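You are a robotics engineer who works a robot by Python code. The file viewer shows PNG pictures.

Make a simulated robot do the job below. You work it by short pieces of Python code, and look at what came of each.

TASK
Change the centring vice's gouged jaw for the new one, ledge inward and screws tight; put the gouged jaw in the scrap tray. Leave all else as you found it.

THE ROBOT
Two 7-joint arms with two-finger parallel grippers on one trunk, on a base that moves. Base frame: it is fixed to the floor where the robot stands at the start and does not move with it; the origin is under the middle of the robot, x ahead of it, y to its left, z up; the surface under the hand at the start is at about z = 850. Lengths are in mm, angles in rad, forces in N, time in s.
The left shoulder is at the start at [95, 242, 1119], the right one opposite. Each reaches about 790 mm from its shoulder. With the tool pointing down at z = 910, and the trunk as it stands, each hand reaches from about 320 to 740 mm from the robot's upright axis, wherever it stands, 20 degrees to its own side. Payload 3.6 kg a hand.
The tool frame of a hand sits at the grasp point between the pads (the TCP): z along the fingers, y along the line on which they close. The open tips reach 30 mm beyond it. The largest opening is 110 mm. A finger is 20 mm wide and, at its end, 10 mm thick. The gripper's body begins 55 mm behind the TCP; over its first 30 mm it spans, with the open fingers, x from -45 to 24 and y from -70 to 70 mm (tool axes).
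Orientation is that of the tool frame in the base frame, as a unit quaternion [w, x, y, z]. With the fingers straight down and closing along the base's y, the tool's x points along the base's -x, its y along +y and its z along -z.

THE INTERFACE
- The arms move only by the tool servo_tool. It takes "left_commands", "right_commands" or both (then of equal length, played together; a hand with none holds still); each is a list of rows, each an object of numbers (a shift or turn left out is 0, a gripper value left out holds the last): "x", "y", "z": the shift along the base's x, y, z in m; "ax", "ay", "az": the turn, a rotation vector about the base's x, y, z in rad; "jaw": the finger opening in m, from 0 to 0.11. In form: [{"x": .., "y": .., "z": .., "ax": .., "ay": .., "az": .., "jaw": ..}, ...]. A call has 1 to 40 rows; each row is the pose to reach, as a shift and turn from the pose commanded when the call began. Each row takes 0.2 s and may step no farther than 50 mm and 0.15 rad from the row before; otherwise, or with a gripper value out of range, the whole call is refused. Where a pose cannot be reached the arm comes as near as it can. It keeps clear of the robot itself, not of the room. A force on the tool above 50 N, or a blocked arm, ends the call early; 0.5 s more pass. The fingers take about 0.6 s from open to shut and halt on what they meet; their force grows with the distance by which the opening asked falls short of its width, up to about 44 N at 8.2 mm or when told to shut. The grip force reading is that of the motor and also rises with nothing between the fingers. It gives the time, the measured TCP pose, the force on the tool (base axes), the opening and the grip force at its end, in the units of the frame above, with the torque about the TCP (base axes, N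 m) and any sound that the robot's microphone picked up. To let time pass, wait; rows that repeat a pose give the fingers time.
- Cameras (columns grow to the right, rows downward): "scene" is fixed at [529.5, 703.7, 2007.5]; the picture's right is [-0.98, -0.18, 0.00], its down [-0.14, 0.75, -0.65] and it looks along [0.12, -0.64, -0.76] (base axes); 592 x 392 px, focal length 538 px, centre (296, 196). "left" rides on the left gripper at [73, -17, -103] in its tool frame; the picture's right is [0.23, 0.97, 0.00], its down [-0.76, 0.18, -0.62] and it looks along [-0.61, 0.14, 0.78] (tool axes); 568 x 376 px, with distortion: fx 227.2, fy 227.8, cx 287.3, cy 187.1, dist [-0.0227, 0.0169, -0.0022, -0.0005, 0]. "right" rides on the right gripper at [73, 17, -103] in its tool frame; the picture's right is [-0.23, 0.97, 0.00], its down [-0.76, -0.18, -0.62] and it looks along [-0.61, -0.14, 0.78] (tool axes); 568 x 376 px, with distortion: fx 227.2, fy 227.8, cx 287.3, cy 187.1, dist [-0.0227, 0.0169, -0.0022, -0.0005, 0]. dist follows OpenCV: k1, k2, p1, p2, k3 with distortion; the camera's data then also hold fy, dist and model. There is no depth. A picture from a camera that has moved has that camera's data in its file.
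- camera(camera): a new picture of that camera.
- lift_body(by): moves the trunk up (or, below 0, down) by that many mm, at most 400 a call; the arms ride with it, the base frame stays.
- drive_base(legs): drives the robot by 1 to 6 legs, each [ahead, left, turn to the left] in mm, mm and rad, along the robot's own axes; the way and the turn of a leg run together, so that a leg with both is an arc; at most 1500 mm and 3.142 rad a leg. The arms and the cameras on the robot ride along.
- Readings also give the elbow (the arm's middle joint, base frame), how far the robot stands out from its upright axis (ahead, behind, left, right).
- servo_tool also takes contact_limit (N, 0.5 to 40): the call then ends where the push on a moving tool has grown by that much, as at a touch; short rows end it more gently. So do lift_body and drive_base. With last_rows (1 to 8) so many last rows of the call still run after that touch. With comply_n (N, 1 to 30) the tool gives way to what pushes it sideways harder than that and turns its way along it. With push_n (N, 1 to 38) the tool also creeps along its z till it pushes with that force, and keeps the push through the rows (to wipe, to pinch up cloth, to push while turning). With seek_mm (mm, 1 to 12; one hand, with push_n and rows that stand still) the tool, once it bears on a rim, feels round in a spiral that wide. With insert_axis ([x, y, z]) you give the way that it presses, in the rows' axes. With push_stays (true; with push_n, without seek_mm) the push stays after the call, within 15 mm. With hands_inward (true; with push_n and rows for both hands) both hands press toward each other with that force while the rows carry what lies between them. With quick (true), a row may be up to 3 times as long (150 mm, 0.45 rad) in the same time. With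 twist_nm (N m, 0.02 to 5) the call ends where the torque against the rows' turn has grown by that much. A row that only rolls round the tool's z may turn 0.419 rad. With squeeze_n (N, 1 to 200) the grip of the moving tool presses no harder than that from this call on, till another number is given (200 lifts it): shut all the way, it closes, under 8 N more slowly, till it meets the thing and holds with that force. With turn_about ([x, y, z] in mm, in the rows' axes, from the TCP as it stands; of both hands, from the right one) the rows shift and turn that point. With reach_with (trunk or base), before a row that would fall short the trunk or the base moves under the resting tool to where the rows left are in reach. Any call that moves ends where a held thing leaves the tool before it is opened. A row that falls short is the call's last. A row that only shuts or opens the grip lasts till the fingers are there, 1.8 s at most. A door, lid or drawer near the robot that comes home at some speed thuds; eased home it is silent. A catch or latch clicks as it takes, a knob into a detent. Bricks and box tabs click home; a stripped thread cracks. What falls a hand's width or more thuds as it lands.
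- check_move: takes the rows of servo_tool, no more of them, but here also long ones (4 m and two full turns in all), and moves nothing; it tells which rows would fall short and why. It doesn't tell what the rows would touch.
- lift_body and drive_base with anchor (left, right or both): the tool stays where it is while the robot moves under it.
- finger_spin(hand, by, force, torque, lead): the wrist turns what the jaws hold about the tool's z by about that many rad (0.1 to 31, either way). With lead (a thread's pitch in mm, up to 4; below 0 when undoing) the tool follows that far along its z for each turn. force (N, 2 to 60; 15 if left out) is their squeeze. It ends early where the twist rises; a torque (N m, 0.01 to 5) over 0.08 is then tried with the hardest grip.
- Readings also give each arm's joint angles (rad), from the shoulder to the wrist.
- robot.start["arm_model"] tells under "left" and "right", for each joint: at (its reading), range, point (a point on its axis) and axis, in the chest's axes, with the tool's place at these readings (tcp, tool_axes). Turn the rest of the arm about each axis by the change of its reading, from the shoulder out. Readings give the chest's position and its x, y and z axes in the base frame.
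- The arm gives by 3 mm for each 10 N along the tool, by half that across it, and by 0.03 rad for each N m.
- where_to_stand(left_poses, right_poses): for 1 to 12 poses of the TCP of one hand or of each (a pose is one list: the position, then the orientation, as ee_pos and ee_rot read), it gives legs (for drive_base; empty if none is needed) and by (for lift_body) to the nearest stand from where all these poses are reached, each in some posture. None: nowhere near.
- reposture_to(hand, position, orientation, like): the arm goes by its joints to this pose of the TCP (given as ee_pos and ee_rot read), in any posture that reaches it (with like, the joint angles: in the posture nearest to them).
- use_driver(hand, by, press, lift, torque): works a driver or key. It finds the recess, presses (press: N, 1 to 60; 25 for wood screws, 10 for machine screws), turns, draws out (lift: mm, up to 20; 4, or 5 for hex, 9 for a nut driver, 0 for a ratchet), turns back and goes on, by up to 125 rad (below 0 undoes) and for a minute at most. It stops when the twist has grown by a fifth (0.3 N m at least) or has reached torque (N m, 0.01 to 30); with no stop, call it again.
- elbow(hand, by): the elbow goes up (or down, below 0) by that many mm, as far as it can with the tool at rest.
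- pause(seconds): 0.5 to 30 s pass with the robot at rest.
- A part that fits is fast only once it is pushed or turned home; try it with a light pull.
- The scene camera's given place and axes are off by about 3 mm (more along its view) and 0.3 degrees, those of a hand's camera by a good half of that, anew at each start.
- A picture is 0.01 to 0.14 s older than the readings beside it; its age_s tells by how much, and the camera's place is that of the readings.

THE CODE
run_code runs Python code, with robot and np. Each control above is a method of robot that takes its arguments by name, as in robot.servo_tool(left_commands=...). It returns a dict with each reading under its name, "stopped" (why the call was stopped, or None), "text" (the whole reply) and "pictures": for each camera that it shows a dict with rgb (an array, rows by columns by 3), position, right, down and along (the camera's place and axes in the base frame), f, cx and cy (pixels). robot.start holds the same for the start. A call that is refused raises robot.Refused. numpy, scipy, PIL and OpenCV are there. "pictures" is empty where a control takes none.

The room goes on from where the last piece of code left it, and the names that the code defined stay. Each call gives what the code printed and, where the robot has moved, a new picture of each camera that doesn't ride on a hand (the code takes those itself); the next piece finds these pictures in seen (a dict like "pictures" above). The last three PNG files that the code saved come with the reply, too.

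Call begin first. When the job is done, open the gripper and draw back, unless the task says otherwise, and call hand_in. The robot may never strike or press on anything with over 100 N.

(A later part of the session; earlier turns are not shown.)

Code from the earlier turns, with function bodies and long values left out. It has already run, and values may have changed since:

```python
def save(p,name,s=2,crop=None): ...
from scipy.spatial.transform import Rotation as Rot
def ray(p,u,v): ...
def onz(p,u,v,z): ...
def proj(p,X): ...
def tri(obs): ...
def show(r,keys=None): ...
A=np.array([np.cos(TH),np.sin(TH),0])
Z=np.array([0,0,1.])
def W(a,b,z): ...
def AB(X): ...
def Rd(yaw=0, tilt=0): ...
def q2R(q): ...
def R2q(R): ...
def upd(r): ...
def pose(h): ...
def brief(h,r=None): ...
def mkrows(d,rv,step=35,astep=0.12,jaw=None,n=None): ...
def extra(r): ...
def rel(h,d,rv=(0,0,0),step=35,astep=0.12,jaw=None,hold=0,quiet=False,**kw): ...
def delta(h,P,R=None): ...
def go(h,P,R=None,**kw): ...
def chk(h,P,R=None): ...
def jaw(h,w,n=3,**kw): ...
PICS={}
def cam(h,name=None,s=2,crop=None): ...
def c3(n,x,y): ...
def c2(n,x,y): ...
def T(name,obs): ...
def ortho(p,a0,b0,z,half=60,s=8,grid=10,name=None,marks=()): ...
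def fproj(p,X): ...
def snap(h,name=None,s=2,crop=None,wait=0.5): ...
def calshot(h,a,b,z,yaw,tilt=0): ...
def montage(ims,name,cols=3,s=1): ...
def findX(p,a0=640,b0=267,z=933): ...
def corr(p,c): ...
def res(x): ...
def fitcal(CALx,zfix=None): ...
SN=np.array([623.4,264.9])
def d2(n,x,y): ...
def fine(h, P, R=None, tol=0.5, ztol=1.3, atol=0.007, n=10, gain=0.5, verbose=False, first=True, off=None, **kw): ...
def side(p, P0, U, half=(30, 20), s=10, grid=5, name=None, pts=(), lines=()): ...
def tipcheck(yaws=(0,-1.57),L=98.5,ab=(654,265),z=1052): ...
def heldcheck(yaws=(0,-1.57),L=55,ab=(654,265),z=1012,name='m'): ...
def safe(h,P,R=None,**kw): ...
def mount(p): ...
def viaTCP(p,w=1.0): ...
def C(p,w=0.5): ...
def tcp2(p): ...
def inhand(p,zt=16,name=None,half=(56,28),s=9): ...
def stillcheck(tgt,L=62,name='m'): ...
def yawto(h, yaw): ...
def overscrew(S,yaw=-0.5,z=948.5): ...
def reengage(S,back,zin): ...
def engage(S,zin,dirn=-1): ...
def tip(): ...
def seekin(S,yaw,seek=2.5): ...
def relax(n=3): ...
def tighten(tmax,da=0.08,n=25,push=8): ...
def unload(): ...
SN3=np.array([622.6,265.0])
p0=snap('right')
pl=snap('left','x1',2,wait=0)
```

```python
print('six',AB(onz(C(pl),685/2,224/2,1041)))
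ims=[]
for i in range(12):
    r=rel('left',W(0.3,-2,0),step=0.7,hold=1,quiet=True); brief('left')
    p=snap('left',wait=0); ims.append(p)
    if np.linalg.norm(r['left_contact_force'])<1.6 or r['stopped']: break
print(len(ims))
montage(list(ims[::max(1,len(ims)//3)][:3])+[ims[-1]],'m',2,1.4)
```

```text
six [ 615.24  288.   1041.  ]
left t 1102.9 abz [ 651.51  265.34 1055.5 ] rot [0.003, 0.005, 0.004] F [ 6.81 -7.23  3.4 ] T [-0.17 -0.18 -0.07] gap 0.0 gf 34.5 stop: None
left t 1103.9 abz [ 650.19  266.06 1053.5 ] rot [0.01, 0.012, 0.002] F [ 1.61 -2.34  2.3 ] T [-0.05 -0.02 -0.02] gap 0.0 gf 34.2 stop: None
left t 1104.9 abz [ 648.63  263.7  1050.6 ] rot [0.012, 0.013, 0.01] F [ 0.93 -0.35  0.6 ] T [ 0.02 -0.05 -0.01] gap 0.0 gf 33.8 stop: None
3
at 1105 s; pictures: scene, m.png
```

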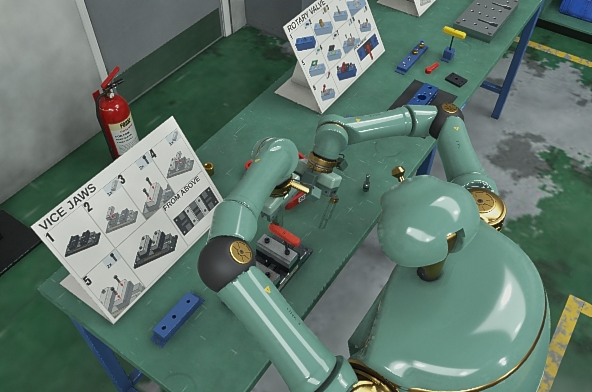

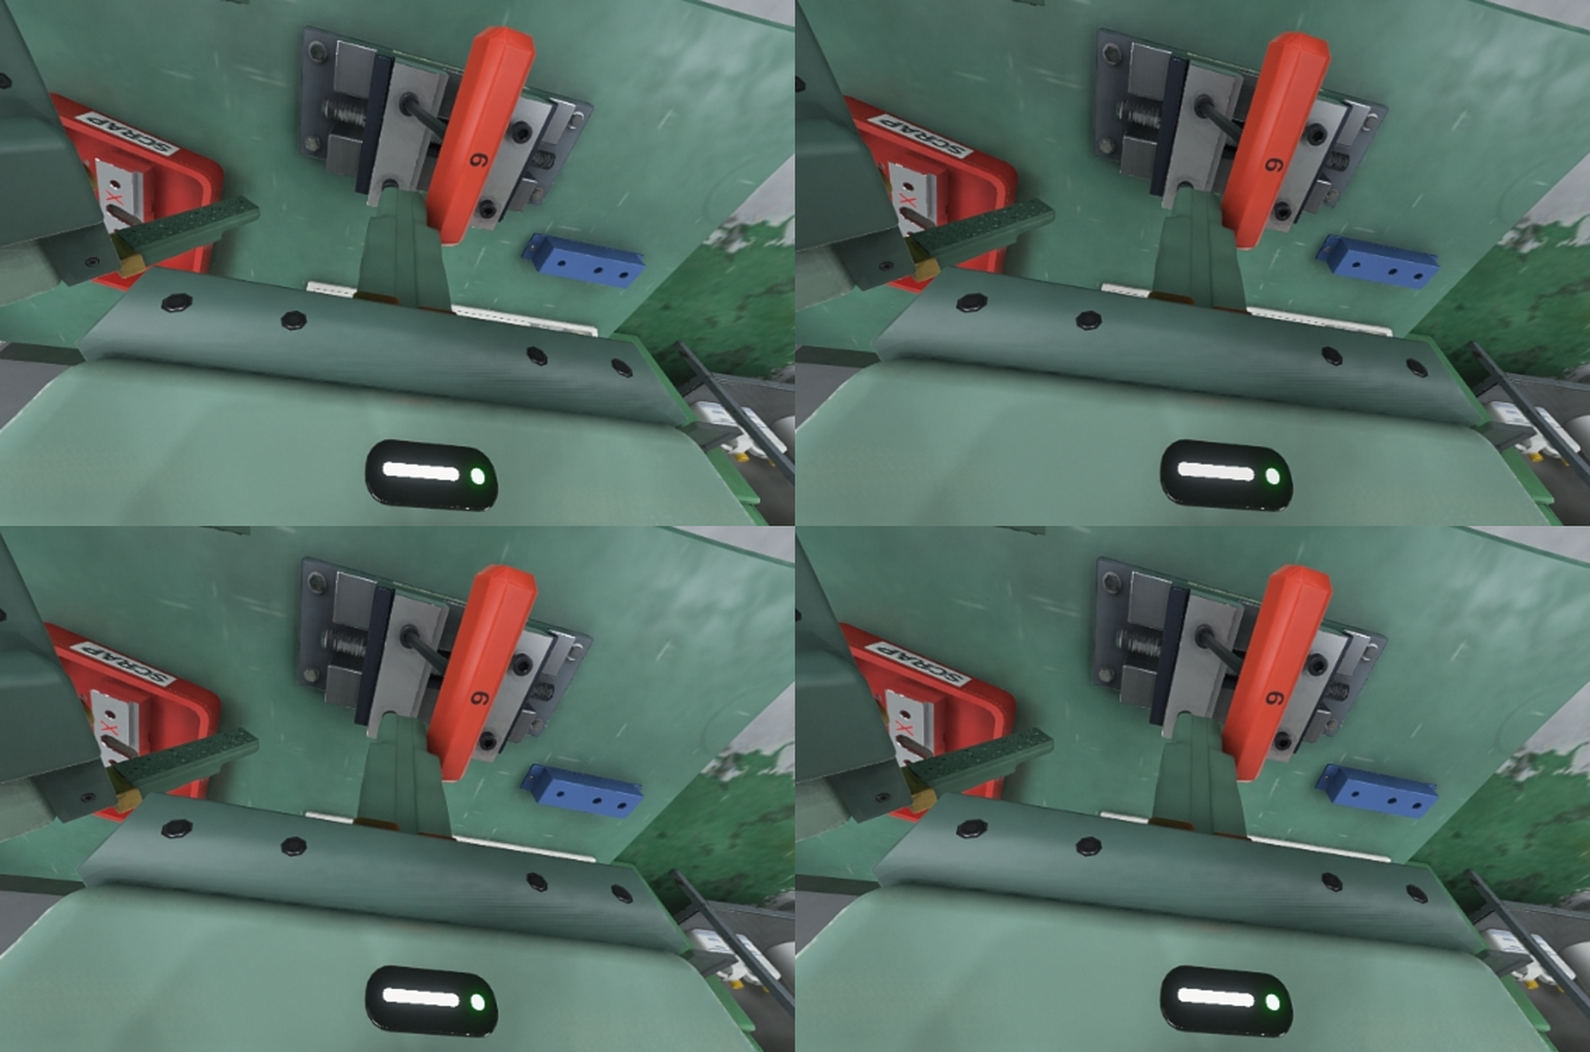

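```python
r=rel('left',W(6,-8,0),step=1,hold=1,contact_limit=3)
p1=snap('left')
assert not r['stopped']
r=rel('left',W(0,0,40),step=3,hold=1,contact_limit=3)
assert not r['stopped']
p2=snap('left','y1',2)
montage([p1,p2],'m',2,1.5)
```

```text
left t 1107.5 abz [ 656.57  255.67 1051.3 ] rot [0.011, 0.017, 0.014] F [-0.11  0.72 -0.5 ] T [-0.   -0.02 -0.02] gap 0.0 gf 34.0 stop: None
  >> left joints allow a turn about the tool's z of: [5.585, -1.396] | stops so far: 1, the hardest at 55 N
left t 1111.5 abz [ 654.66  254.8  1092.6 ] rot [0.011, 0.017, 0.014] F [ 0.12 -0.5   0.5 ] T [0.   0.01 0.  ] gap 0.0 gf 33.6 stop: None
  >> left joints allow a turn about the tool's z of: [5.585, -1.222] | stops so far: 1, the hardest at 55 N
at 1112 s; pictures: scene, y1.png, m.png
```

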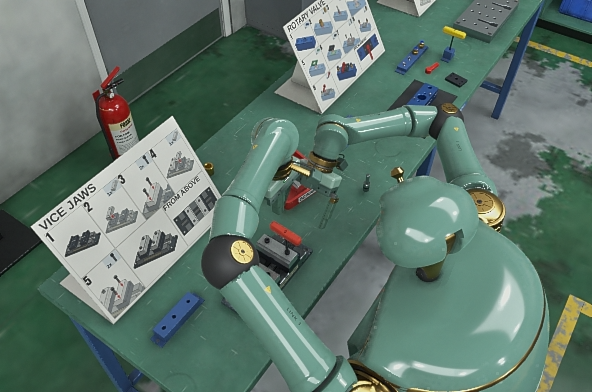

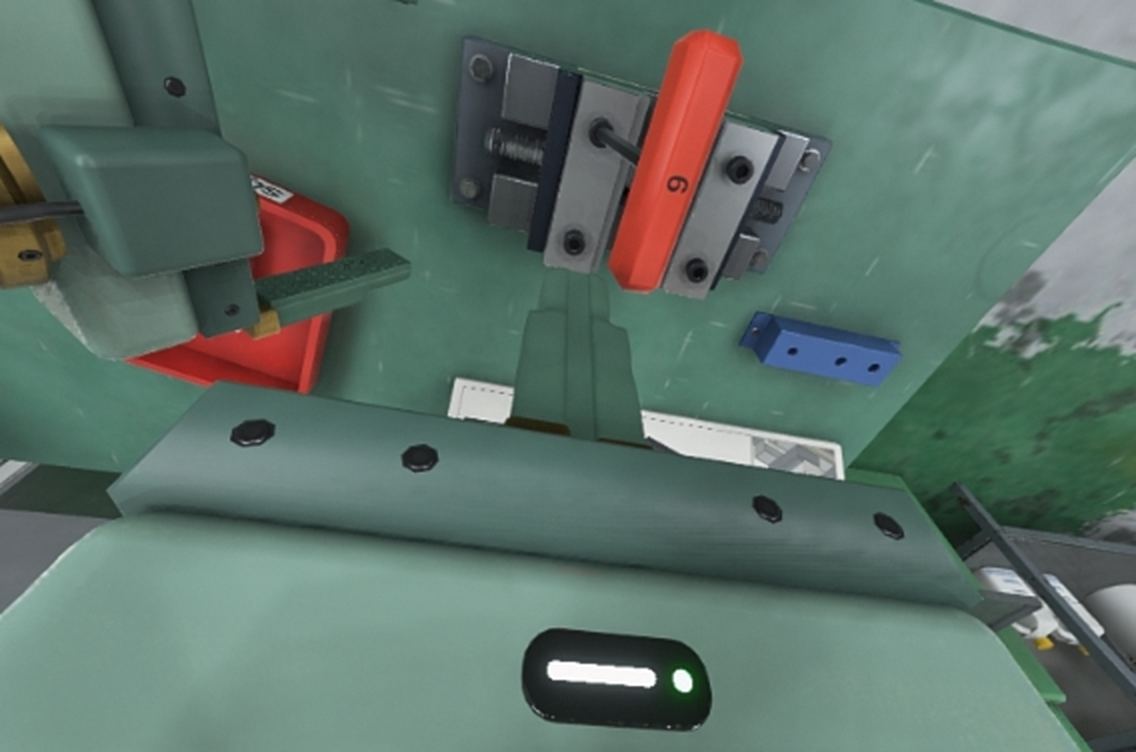

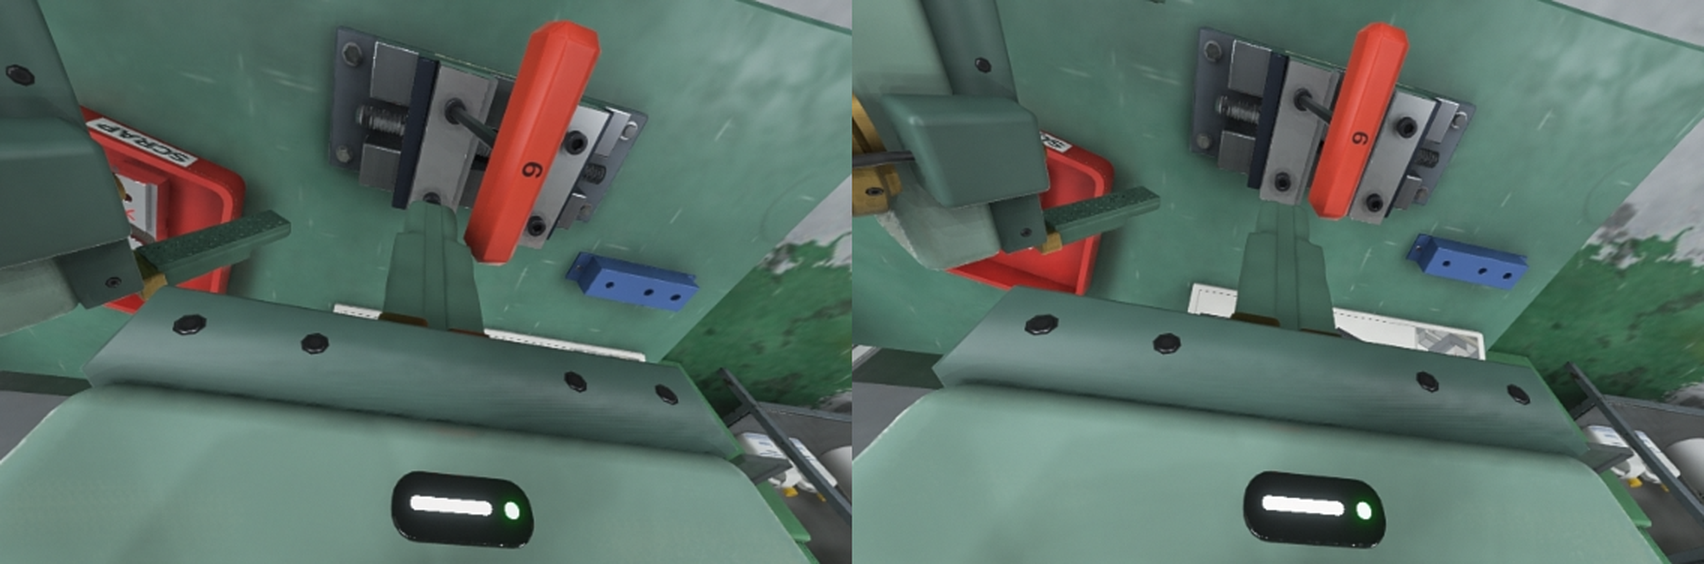

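```python
PICS['y0']=p1
safe('left',W(640,265,1100),Rd(0),quiet=True,jaw=60)
safe('left',W(600,315,1100),Rd(0),quiet=True); snap('left','y2',2)
safe('left',W(620,285,1100),Rd(-1.2),quiet=True); snap('left','y3',2)
save(p1,'y0.png',2)
```

```text
at 1117 s; pictures: scene, y2.png, y3.png, y0.png
```

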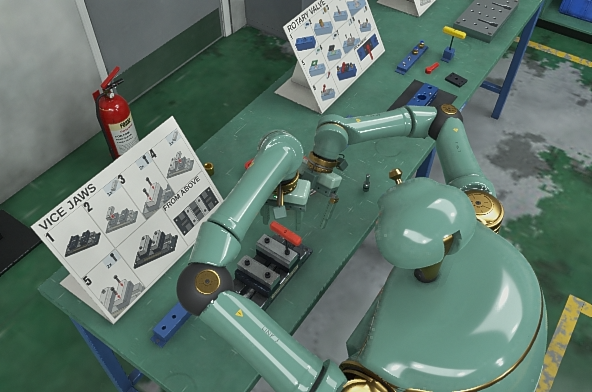

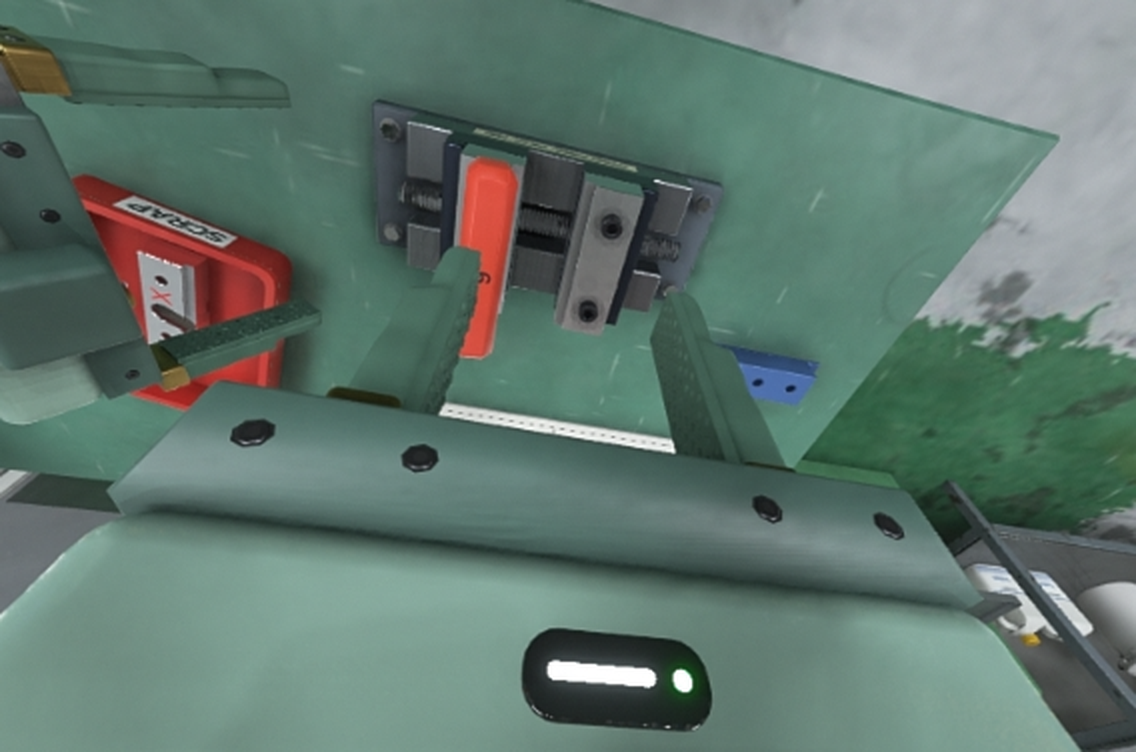

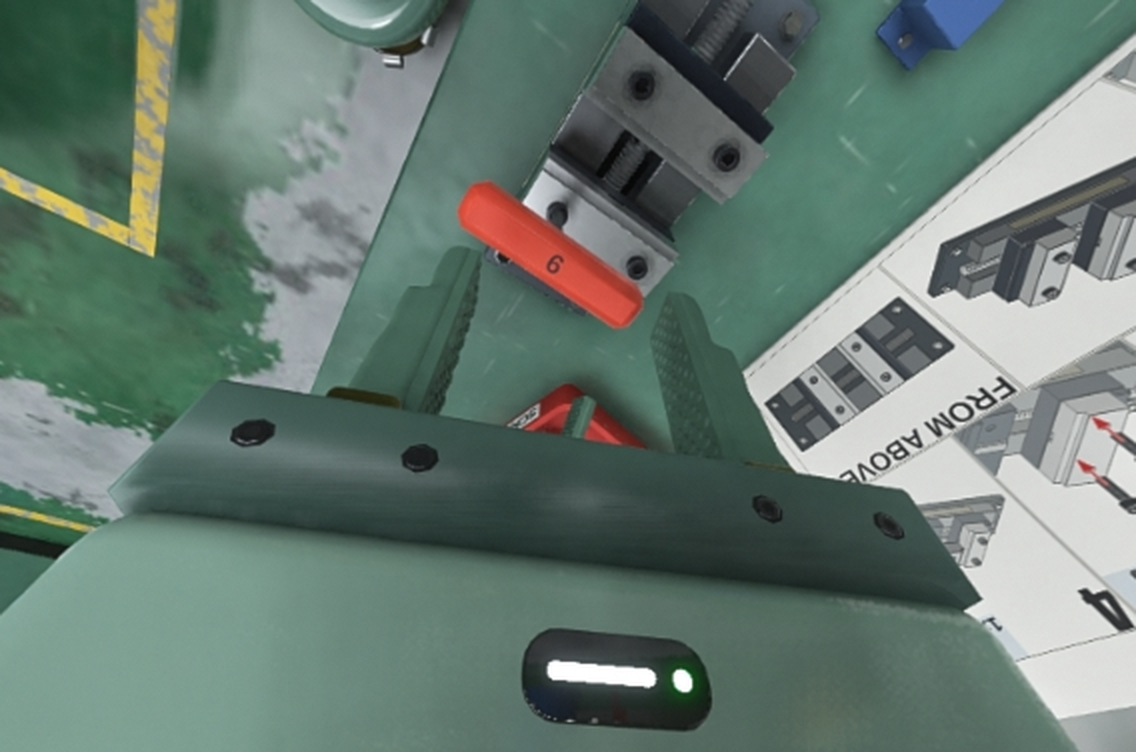

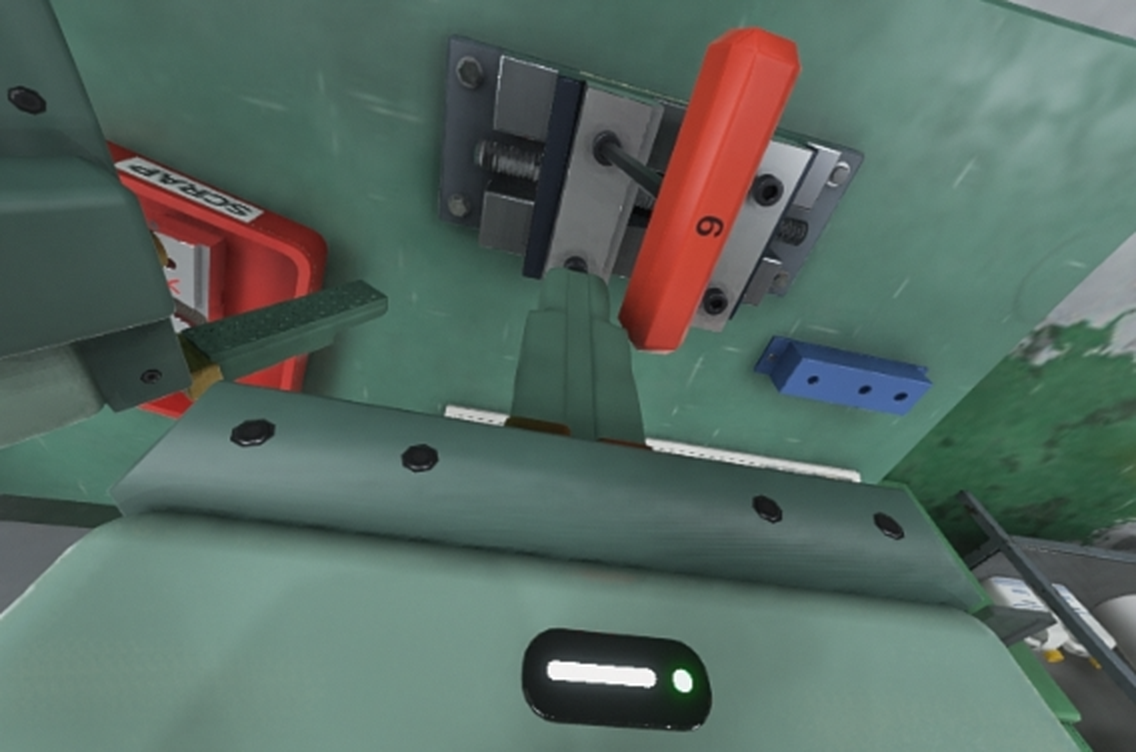

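```python
K6=T('six',[d2('y0',709.5,226),d2('y1',677,184.5),d2('y3',554.5,263.5)])
k=AB(K6); tipw=W(622.6,265.0,937)
ax=K6-tipw; print('len',np.linalg.norm(ax),'dir',AB(ax/np.linalg.norm(ax))*1000)
montage([ortho(C(PICS[n]),k[0],k[1],k[2],half=(50,22),s=9,grid=5) for n in('y0','y1','y2','y3')],'m',4)
pr=snap('right'); side(C(pr),W(623,270,960),A,half=(32,22),s=12,name='a');
```

```text
six [ 615.27  281.41 1044.12] [[-0.2, -0.8], [0.4, 0.0], [0.4, 0.4]]
len 108.61776913337877 dir [-67.44 151.04 986.22]
at 1118 s; pictures: scene, m.png, a.png
```

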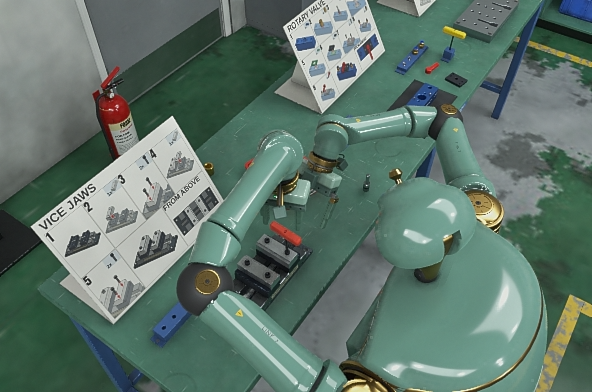

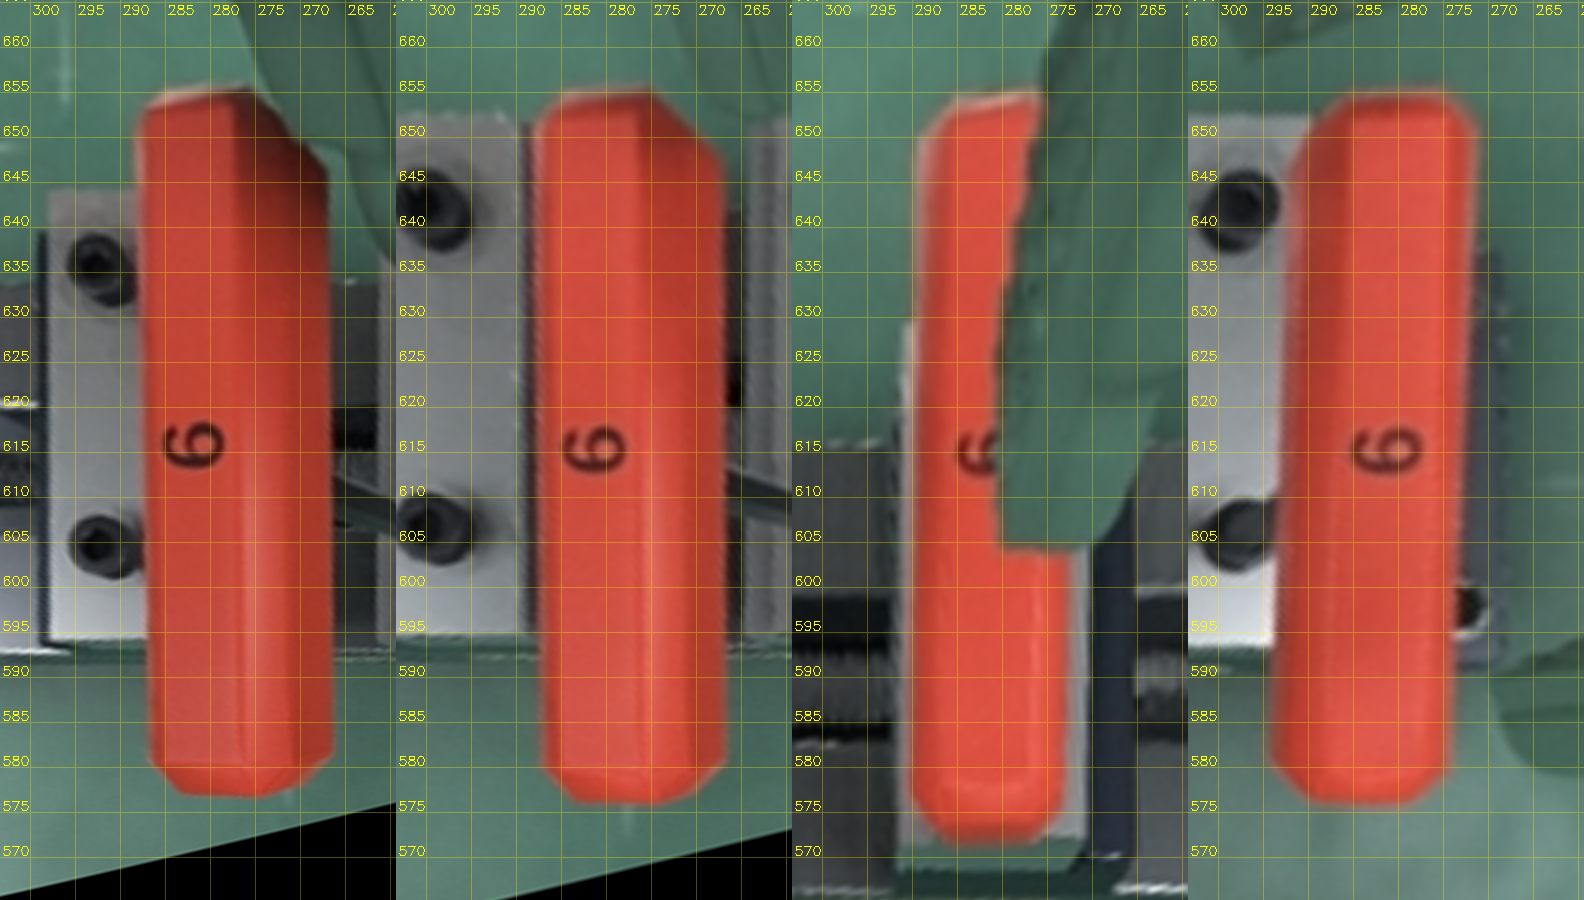

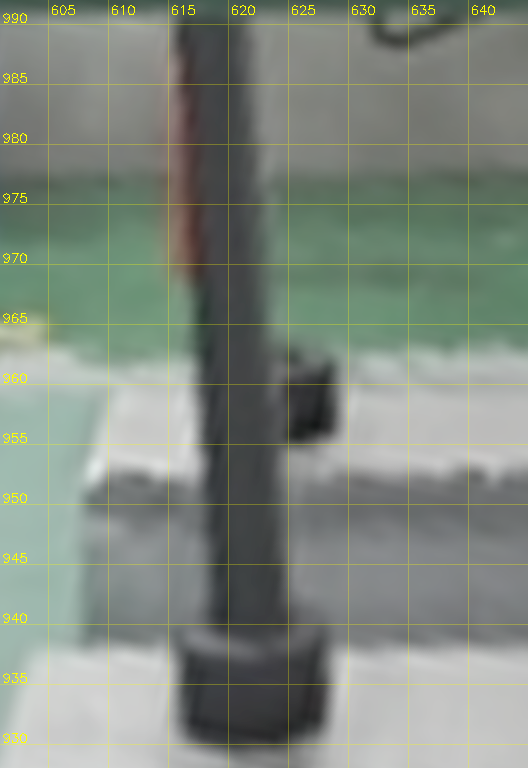

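```python
def must(r):
    if r['stopped']: raise RuntimeError(r['stopped'])
    return r
ax=K6-W(622.6,265.0,940.5); ax/=np.linalg.norm(ax)
v=np.cross(Z,ax); RK=Rot.from_rotvec(v/np.linalg.norm(v)*np.arccos(ax[2]))*Rd(-0.01)
GP=K6-7.4*ax
yawto('left',0)
must(safe('left',GP+62*ax,RK,jaw=44))
p1=snap('left'); P,R=tcp2(p1); e=GP+62*ax-P; print('err',AB(e))
must(rel('left',e*0.7-30*ax,step=3,contact_limit=2))
p2=snap('left'); P,R=tcp2(p2); e=GP+32*ax-P; print('err',AB(e))
must(rel('left',e*0.7-32*ax,step=3,contact_limit=2))
p3=snap('left','b',3,(130,40,480,270)); P,R=tcp2(p3); e=GP-P; print('err',AB(e),AB((RK*R.inv()).as_rotvec()))
montage([inhand(p,zt=-7.4,half=(48,22)) for p in(PICS['g2'],p3)],'a',2)
```

```text
left t 1120.0 abz [ 611.99  289.66 1098.  ] rot [-0.161, -0.08, -0.014] F [ 1.06 -0.4   0.8 ] T [0.01 0.   0.02] gap 43.8 gf 0.0 stop: None
  >> left joints allow a turn about the tool's z of: [5.76, -1.396] | stops so far: 1, the hardest at 55 N
err [-0.55  0.27 -0.51]
left t 1123.2 abz [ 615.88  284.73 1067.4 ] rot [-0.159, -0.078, -0.014] F [ 0.31 -0.19  0.4 ] T [-0.01  0.02  0.  ] gap 43.8 gf 0.0 stop: None
  >> left joints allow a turn about the tool's z of: [5.76, -1.571] | stops so far: 1, the hardest at 55 N
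err [-1.94  0.82  0.33]
left t 1126.2 abz [ 614.45  282.32 1037.5 ] rot [-0.159, -0.078, -0.014] F [ 0.13 -0.05 -0.4 ] T [ 0.01  0.02 -0.01] gap 43.8 gf 0.0 stop: None
  >> left joints allow a turn about the tool's z of: [5.76, -1.571] | stops so far: 1, the hardest at 55 N
err [ 1.11 -1.76 -1.05] [0.   0.01 0.  ]
at 1127 s; pictures: scene, b.png, a.png
```

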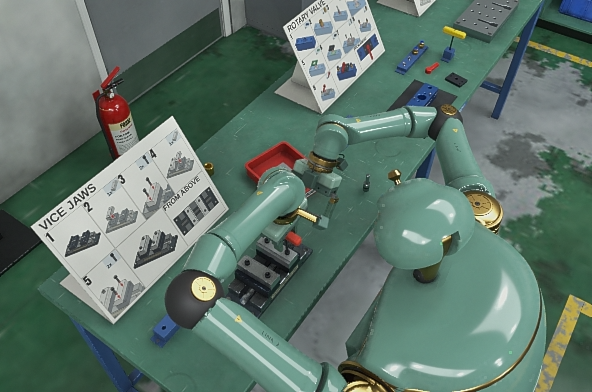

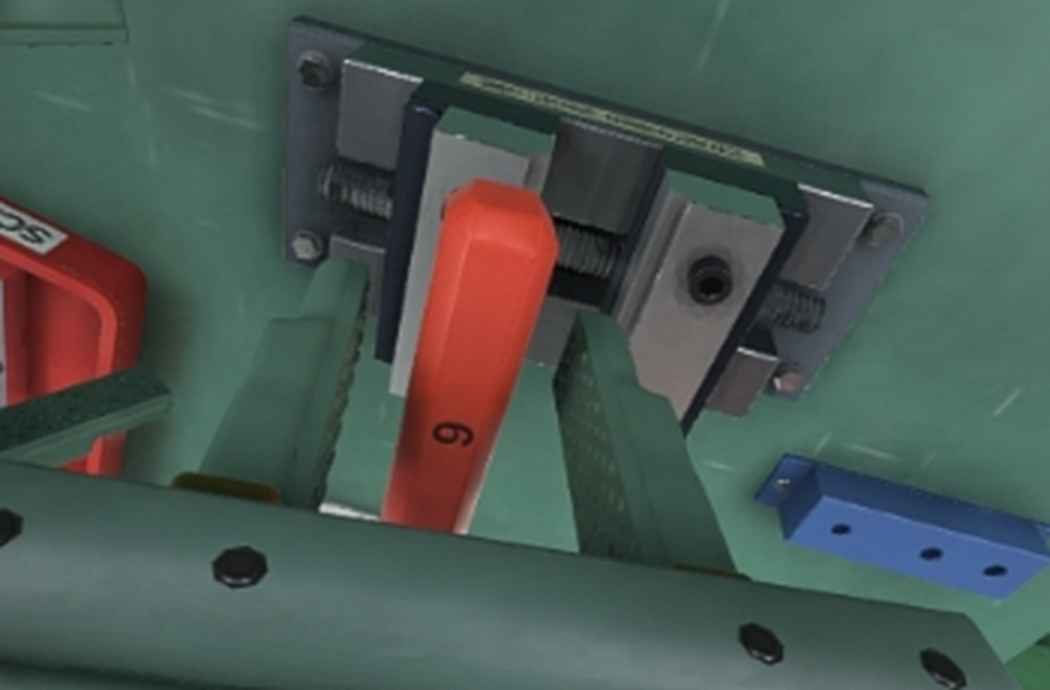

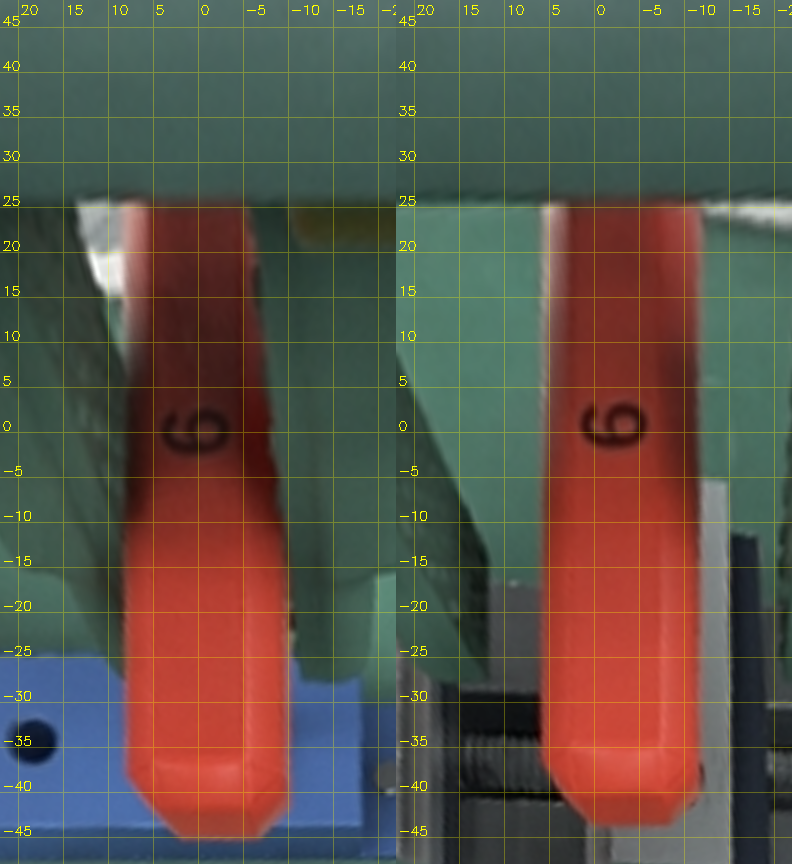

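```python
must(rel('left',W(1.9,-2.2,0)-1.3*ax,step=1,hold=1))
p3=snap('left')
jaw('left',0,n=3,squeeze_n=7)
jaw('left',0,n=2,squeeze_n=200)
p4=snap('left'); brief('left')
montage([inhand(p,zt=-7.4,half=(48,22)) for p in(PICS['g2'],p3,p4)],'a',3)
```

```text
left t 1127.8 abz [ 616.98  279.18 1036.9 ] rot [-0.159, -0.078, -0.014] F [0.98 0.01 0.1 ] T [-0.02 -0.02  0.01] gap 43.8 gf 0.1 stop: None
  >> left joints allow a turn about the tool's z of: [5.76, -1.571] | stops so far: 1, the hardest at 55 N
left t 1130.9 abz [ 617.12  279.58 1036.7 ] rot [-0.156, -0.073, -0.014] F [-0.58  1.27  2.  ] T [0.06 0.01 0.  ] gap 18.2 gf 5.0 stop: None
  >> left joints allow a turn about the tool's z of: [5.76, -1.571] | stops so far: 1, the hardest at 55 N
left t 1131.5 abz [ 615.78  279.41 1035.7 ] rot [-0.159, -0.078, -0.014] F [0.02 1.88 1.6 ] T [0.14 0.04 0.02] gap 17.0 gf 42.9 stop: None
  >> left joints allow a turn about the tool's z of: [5.76, -1.571] | stops so far: 1, the hardest at 55 N
left t 1132.0 abz [ 616.13  279.35 1035.7 ] rot [-0.158, -0.073, -0.014] F [-0.31  1.18  1.8 ] T [0.02 0.07 0.03] gap 17.0 gf 42.8 stop: None
at 1132 s; pictures: scene, a.png
```

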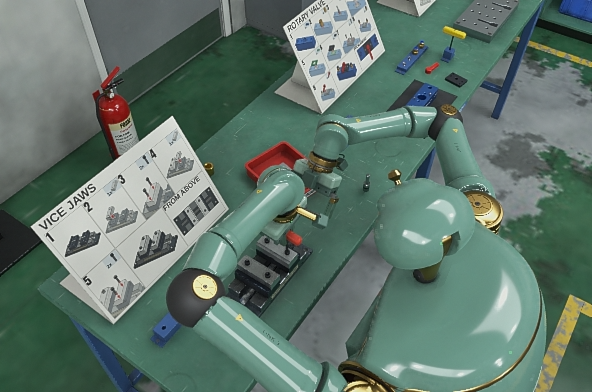

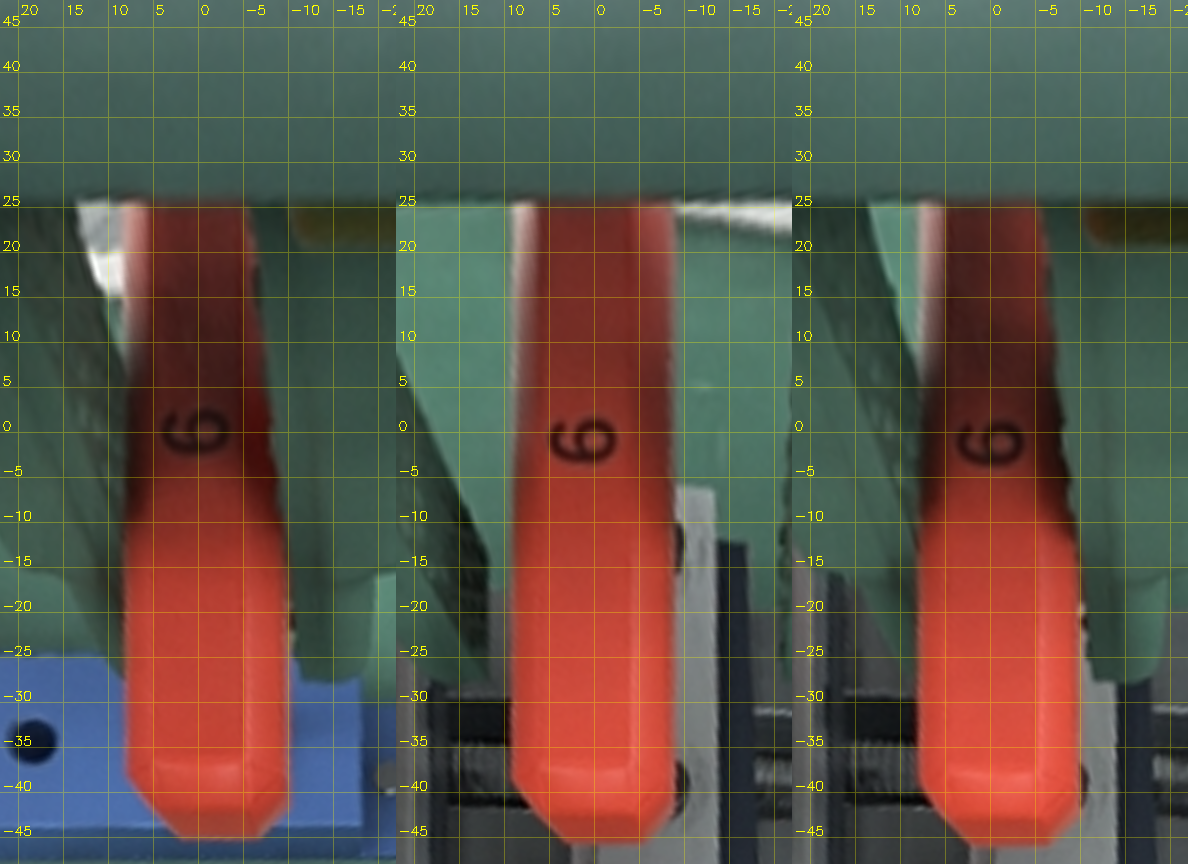

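```python
for i in range(6):
    p,R=pose('left'); rv=(Rd(-0.014)*R.inv()).as_rotvec()/(6-i)
    r=must(rel('left',[0,0,0],rv,astep=0.015,hold=1,quiet=True,turn_about=[float(v) for v in R.apply([0,0,97.5])],contact_limit=10)); brief('left')
    F=np.array(r['left_contact_force'],float)
    if np.linalg.norm(F)>4: rel('left',F*0.25,hold=1,quiet=True)
relax()
r=rel('left',[0,0,14],step=1,contact_limit=12)
pr=snap('right'); side(C(pr),W(*SN,950),A,half=(22,22),s=12,name='a');
```

```text
left t 1133.5 abz [ 617.95  277.76 1036.6 ] rot [-0.131, -0.076, -0.014] F [ 1.4   0.31 -0.4 ] T [ 0.08 -0.26  0.02] gap 17.0 gf 43.1 stop: None
left t 1134.5 abz [ 619.    275.71 1036.8 ] rot [-0.108, -0.058, -0.011] F [1.18 0.31 0.2 ] T [ 0.02 -0.18  0.  ] gap 17.0 gf 42.8 stop: None
left t 1135.6 abz [ 619.63  272.15 1037.2 ] rot [-0.075, -0.041, -0.011] F [ 2.05 -0.16  0.  ] T [ 0.01 -0.21  0.01] gap 16.9 gf 42.5 stop: None
left t 1136.6 abz [ 621.25  270.03 1038.3 ] rot [-0.047, -0.027, -0.009] F [2.5  3.44 0.4 ] T [ 0.2  -0.23 -0.02] gap 16.9 gf 42.7 stop: None
left t 1137.8 abz [ 622.15  267.81 1038.1 ] rot [-0.024, -0.013, -0.017] F [-0.29  1.85  0.3 ] T [ 0.09 -0.1  -0.01] gap 16.9 gf 43.0 stop: None
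left t 1138.6 abz [ 623.94  264.11 1036.1 ] rot [-0.002, -0.0, -0.011] F [-0.15  0.81 -0.9 ] T [ 0.02 -0.07  0.02] gap 16.9 gf 42.6 stop: None
left t 1139.2 abz [ 624.03  264.16 1036.2 ] rot [-0.002, 0.002, -0.011] F [ 1.38 -0.14  0.2 ] T [ 0.04 -0.1   0.01] gap 16.9 gf 42.3 stop: None
left t 1142.5 abz [ 624.14  265.85 1051.1 ] rot [-0.005, 0.003, -0.011] F [-0.54 -0.03 -1.3 ] T [ 0.02  0.03 -0.01] gap 16.9 gf 42.8 stop: None
  >> left joints allow a turn about the tool's z of: [5.76, -1.396] | stops so far: 1, the hardest at 55 N
at 1143 s; pictures: scene, a.png
```

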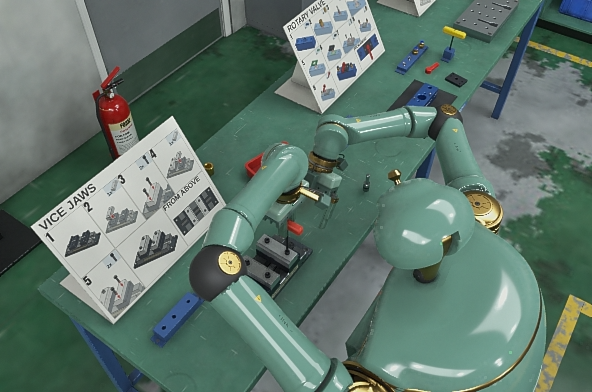

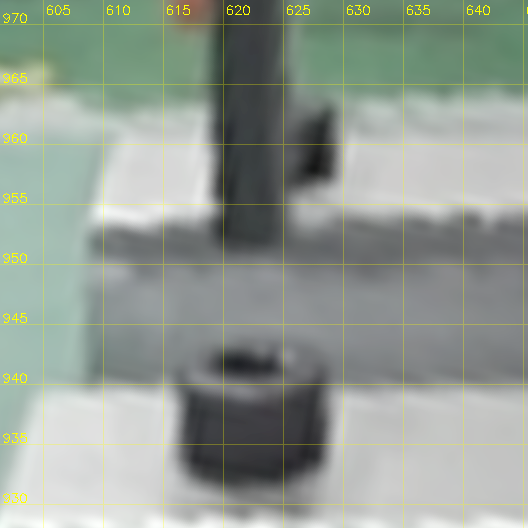

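```python
must(rel('left',[0,0,8],quiet=True))
tipcheck((-3.0,-1.57,0),L=99.3,z=1060)
```

```text
at 1155 s; pictures: scene, m.png
```

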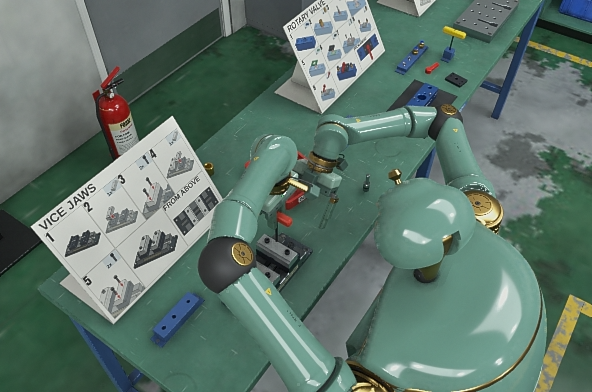

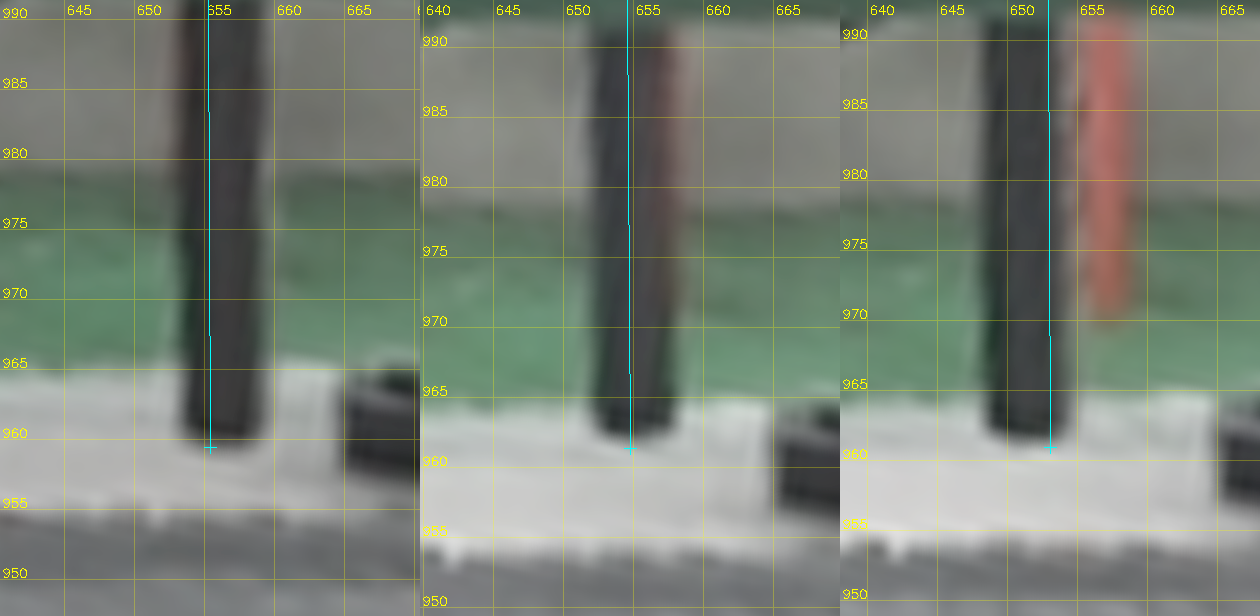

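```python
KT=np.array([1.2,0,98.3])
must(safe('left',W(SN3[0]+1.2,SN3[1],1050),Rd(-0.01),quiet=True))
seekin(SN3,-0.01)
def level():
    p,R=pose('left'); y=(R*Rd().inv()).as_rotvec()[2]; rv=(Rd(y)*R.inv()).as_rotvec(); rv[2]=0
    rel('left',[0,0,0],rv,astep=0.01,hold=1,quiet=True,turn_about=[float(v) for v in R.apply(KT)])
if tip()[2]<938.5:
    relax(); level(); relax()
print(tip())
pr=snap('right'); side(C(pr),W(*SN,950),A,half=(22,22),s=12,name='a');
```

```text
tip err [ 0.47  0.8  -1.16]
left t 1176.4 abz [ 624.07  263.84 1035.5 ] rot [0.015, -0.005, -0.006] F [-0.13  4.88  9.7 ] T [ 0.34 -0.02  0.03] gap 16.9 gf 42.7 stop: None
  >> left joints allow a turn about the tool's z of: [5.76, -1.396] | the left tool went since the first touch: [-1.3, -2.9, -5.3] | stops so far: 1, the hardest at 55 N
tip [623.35 265.36 937.21]
left t 1179.7 abz [ 624.89  264.44 1035.9 ] rot [0.005, -0.003, -0.006] F [-0.49 -1.1   5.2 ] T [-0.03  0.06  0.01] gap 16.9 gf 43.1 stop: None
left t 1180.9 abz [ 624.16  266.3  1034.9 ] rot [-0.003, 0.005, -0.006] F [-0.68 -0.2   8.5 ] T [-0.09  0.08 -0.03] gap 16.9 gf 42.2 stop: None
[622.42 265.99 936.61]
at 1181 s; pictures: scene, a.png
```

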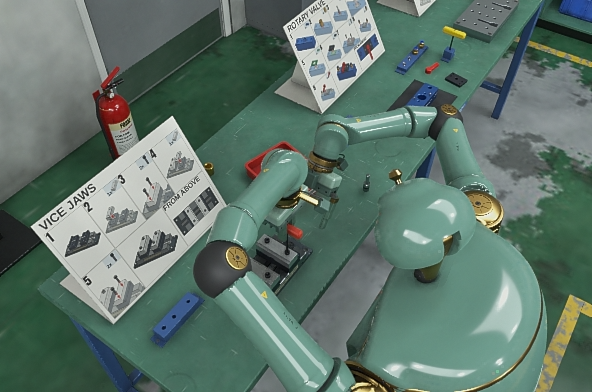

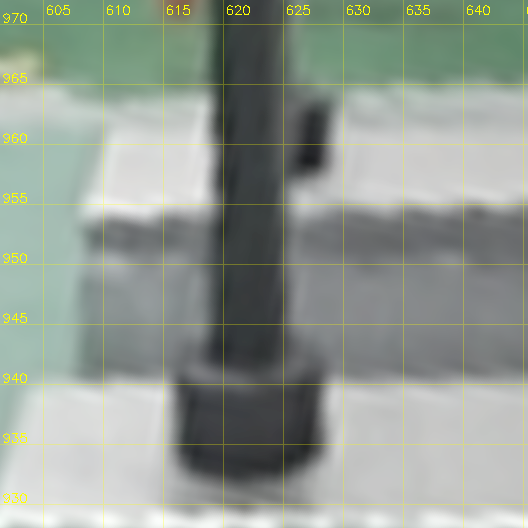

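```python
def tighten(tmax,da=0.08,n=25,push=8):
    for i in range(n):
        R=pose('left')[1]
        r=rel('left',[0,0,0],[0,0,-da],astep=0.035,hold=2,quiet=True,push_n=push,turn_about=[float(v) for v in R.apply([KT[0],KT[1],0])])
        p,R=pose('left'); y=(R*Rd().inv()).as_rotvec()[2]; tz=r['left_torque'][2]
        print('yaw %.3f Tz %.2f gap %.1f gf %.1f z %.1f F'%(y,tz,r['left_finger_gap'],r['left_gripper_force'],p[2]),AB(r['left_contact_force']))
        if tz>tmax or r['stopped'] or r['left_finger_gap']>19.0: break
tighten(1.1,da=0.06,n=25)
```

```text
yaw -0.066 Tz 0.00 gap 16.9 gf 42.6 z 1034.9 F [-0.52 -0.79  7.4 ]
yaw -0.120 Tz 0.25 gap 16.9 gf 42.5 z 1034.5 F [ 0.16 -0.59  7.7 ]
yaw -0.163 Tz 0.72 gap 17.0 gf 43.3 z 1034.4 F [-1.74  0.2   8.6 ]
yaw -0.218 Tz 0.79 gap 17.3 gf 43.8 z 1034.4 F [-2.76  1.49  5.6 ]
yaw -0.282 Tz 0.83 gap 17.3 gf 43.5 z 1034.4 F [-1.5   1.85  8.7 ]
yaw -0.346 Tz 0.88 gap 17.3 gf 43.6 z 1034.4 F [-2.04  0.39  8.3 ]
yaw -0.403 Tz 0.90 gap 17.3 gf 43.5 z 1034.4 F [ 0.03 -1.75  7.7 ]
yaw -0.457 Tz 0.86 gap 17.4 gf 43.9 z 1034.3 F [-2.63  1.44  7.7 ]
yaw -0.520 Tz 0.91 gap 17.4 gf 44.0 z 1034.3 F [-1.85  0.69  6.9 ]
yaw -0.577 Tz 1.04 gap 17.8 gf 44.2 z 1034.8 F [-2.19  1.2   8.6 ]
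yaw -0.629 Tz 1.03 gap 18.9 gf 44.3 z 1034.6 F [-0.6  -1.81  3.9 ]
yaw -0.687 Tz 1.26 gap 20.1 gf 43.6 z 1034.4 F [-1.77 -1.9   9.2 ]
at 1194 s; pictures: scene
```

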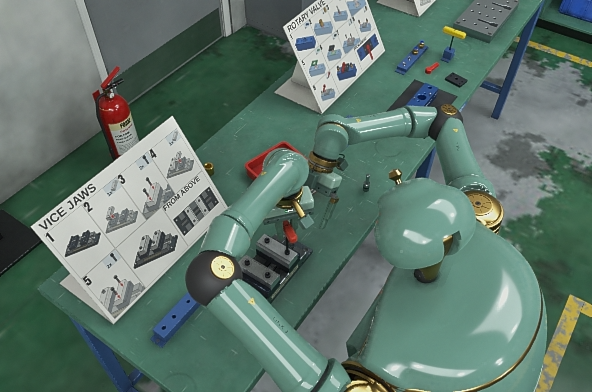

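```python
for i in range(8):
    r=rel('left',[0,0,0],[0,0,0.04],hold=2,quiet=True); brief('left')
    if r['left_torque'][2]<0.1: break
rel('left',[0,0,0],[0,0,0.02],hold=1,quiet=True)
rel('left',[0,0,2],step=1,hold=1)
relax(); level(); relax()
r=rel('left',[0,0,16],step=1,contact_limit=12)
pr=snap('right'); side(C(pr),W(*SN,950),A,half=(22,22),s=12,name='a'); print(tip())
```

```text
left t 1194.4 abz [ 624.38  263.87 1034.3 ] rot [0.001, 0.006, -0.664] F [-0.86 -0.28  7.9 ] T [ 0.08 -0.03  0.78] gap 19.6 gf 43.7 stop: None
left t 1195.1 abz [ 624.02  264.92 1034.  ] rot [0.002, 0.0, -0.627] F [-1.88 -1.18  7.8 ] T [ 0.06 -0.04  0.75] gap 19.0 gf 43.9 stop: None
left t 1195.8 abz [ 623.84  265.06 1034.  ] rot [0.004, 0.003, -0.588] F [-1.03 -1.35  5.8 ] T [-0.01 -0.18  0.69] gap 18.0 gf 43.7 stop: None
left t 1196.5 abz [ 623.8   265.15 1033.9 ] rot [-0.002, 0.002, -0.554] F [ 1.08 -0.93  9.1 ] T [0.02 0.26 0.5 ] gap 17.3 gf 43.5 stop: None
left t 1197.2 abz [ 624.44  265.44 1033.2 ] rot [-0.0, 0.002, -0.524] F [ 0.65 -2.89  7.7 ] T [-0.09 -0.05  0.09] gap 17.1 gf 43.1 stop: None
left t 1198.7 abz [ 624.17  265.54 1033.2 ] rot [-0.002, -0.0, -0.511] F [-1.09 -1.71  3.1 ] T [-0.1   0.01  0.02] gap 17.1 gf 42.7 stop: None
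  >> left joints allow a turn about the tool's z of: [5.236, -1.92] | stops so far: 1, the hardest at 55 N
left t 1201.7 abz [ 624.07  265.27 1034.5 ] rot [0.006, 0.003, -0.509] F [0.12 0.94 2.5 ] T [ 0.12 -0.04  0.03] gap 17.1 gf 43.1 stop: None
left t 1202.9 abz [ 623.21  266.2  1034.  ] rot [-0.004, 0.001, -0.509] F [0.17 0.84 1.8 ] T [ 0.01 -0.03  0.03] gap 17.1 gf 42.3 stop: None
left t 1206.4 abz [ 622.98  264.78 1049.  ] rot [-0.008, 0.0, -0.511] F [ 0.5   0.34 -1.1 ] T [-0.01 -0.02  0.03] gap 17.0 gf 42.4 stop: None
  >> left joints allow a turn about the tool's z of: [5.236, -1.92] | stops so far: 1, the hardest at 55 N
[621.8  264.82 950.7 ]
at 1207 s; pictures: scene, a.png
```

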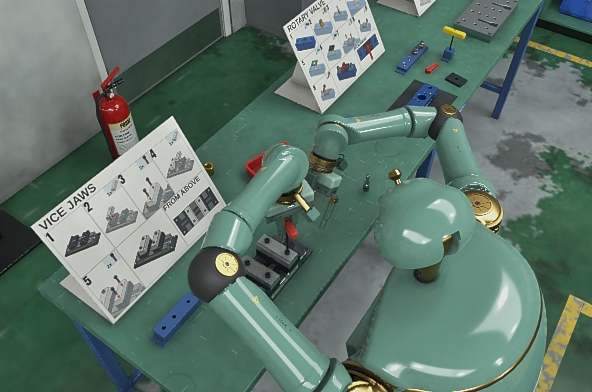

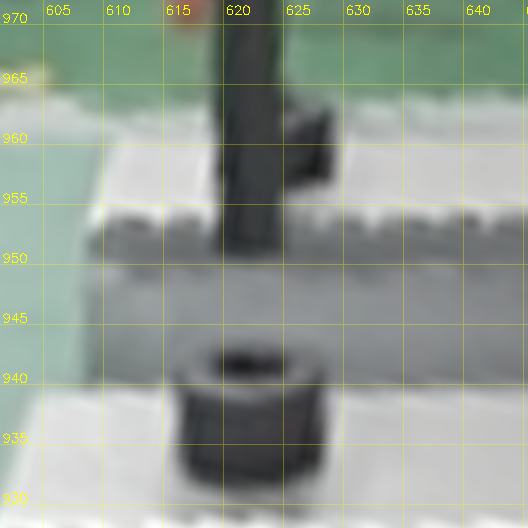

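```python
must(rel('left',[0,0,8],quiet=True))
tipcheck((-1.57,0),L=97.5,z=1060)
must(safe('left',W(680,340,1090),Rd(0),quiet=True))
must(safe('left',W(758.5,495,1060),Rd(0),quiet=True))
pa=snap('left')
must(safe('left',W(758.7,479.5,1000),Rd(0),quiet=True))
pb=snap('left'); P,R=tcp2(pb); print('tip',AB(P+R.apply(KT)))
montage([ortho(C(p),757.5,520,873,half=(18,60),s=10,grid=5,marks=[(757.4,479.4,5),(757.3,527.8,5),(757.2,561.9,5)]) for p in(pa,pb)],'a',1)
```

```text
tip [757.91 480.72 902.5 ]
at 1217 s; pictures: scene, m.png, a.png
```

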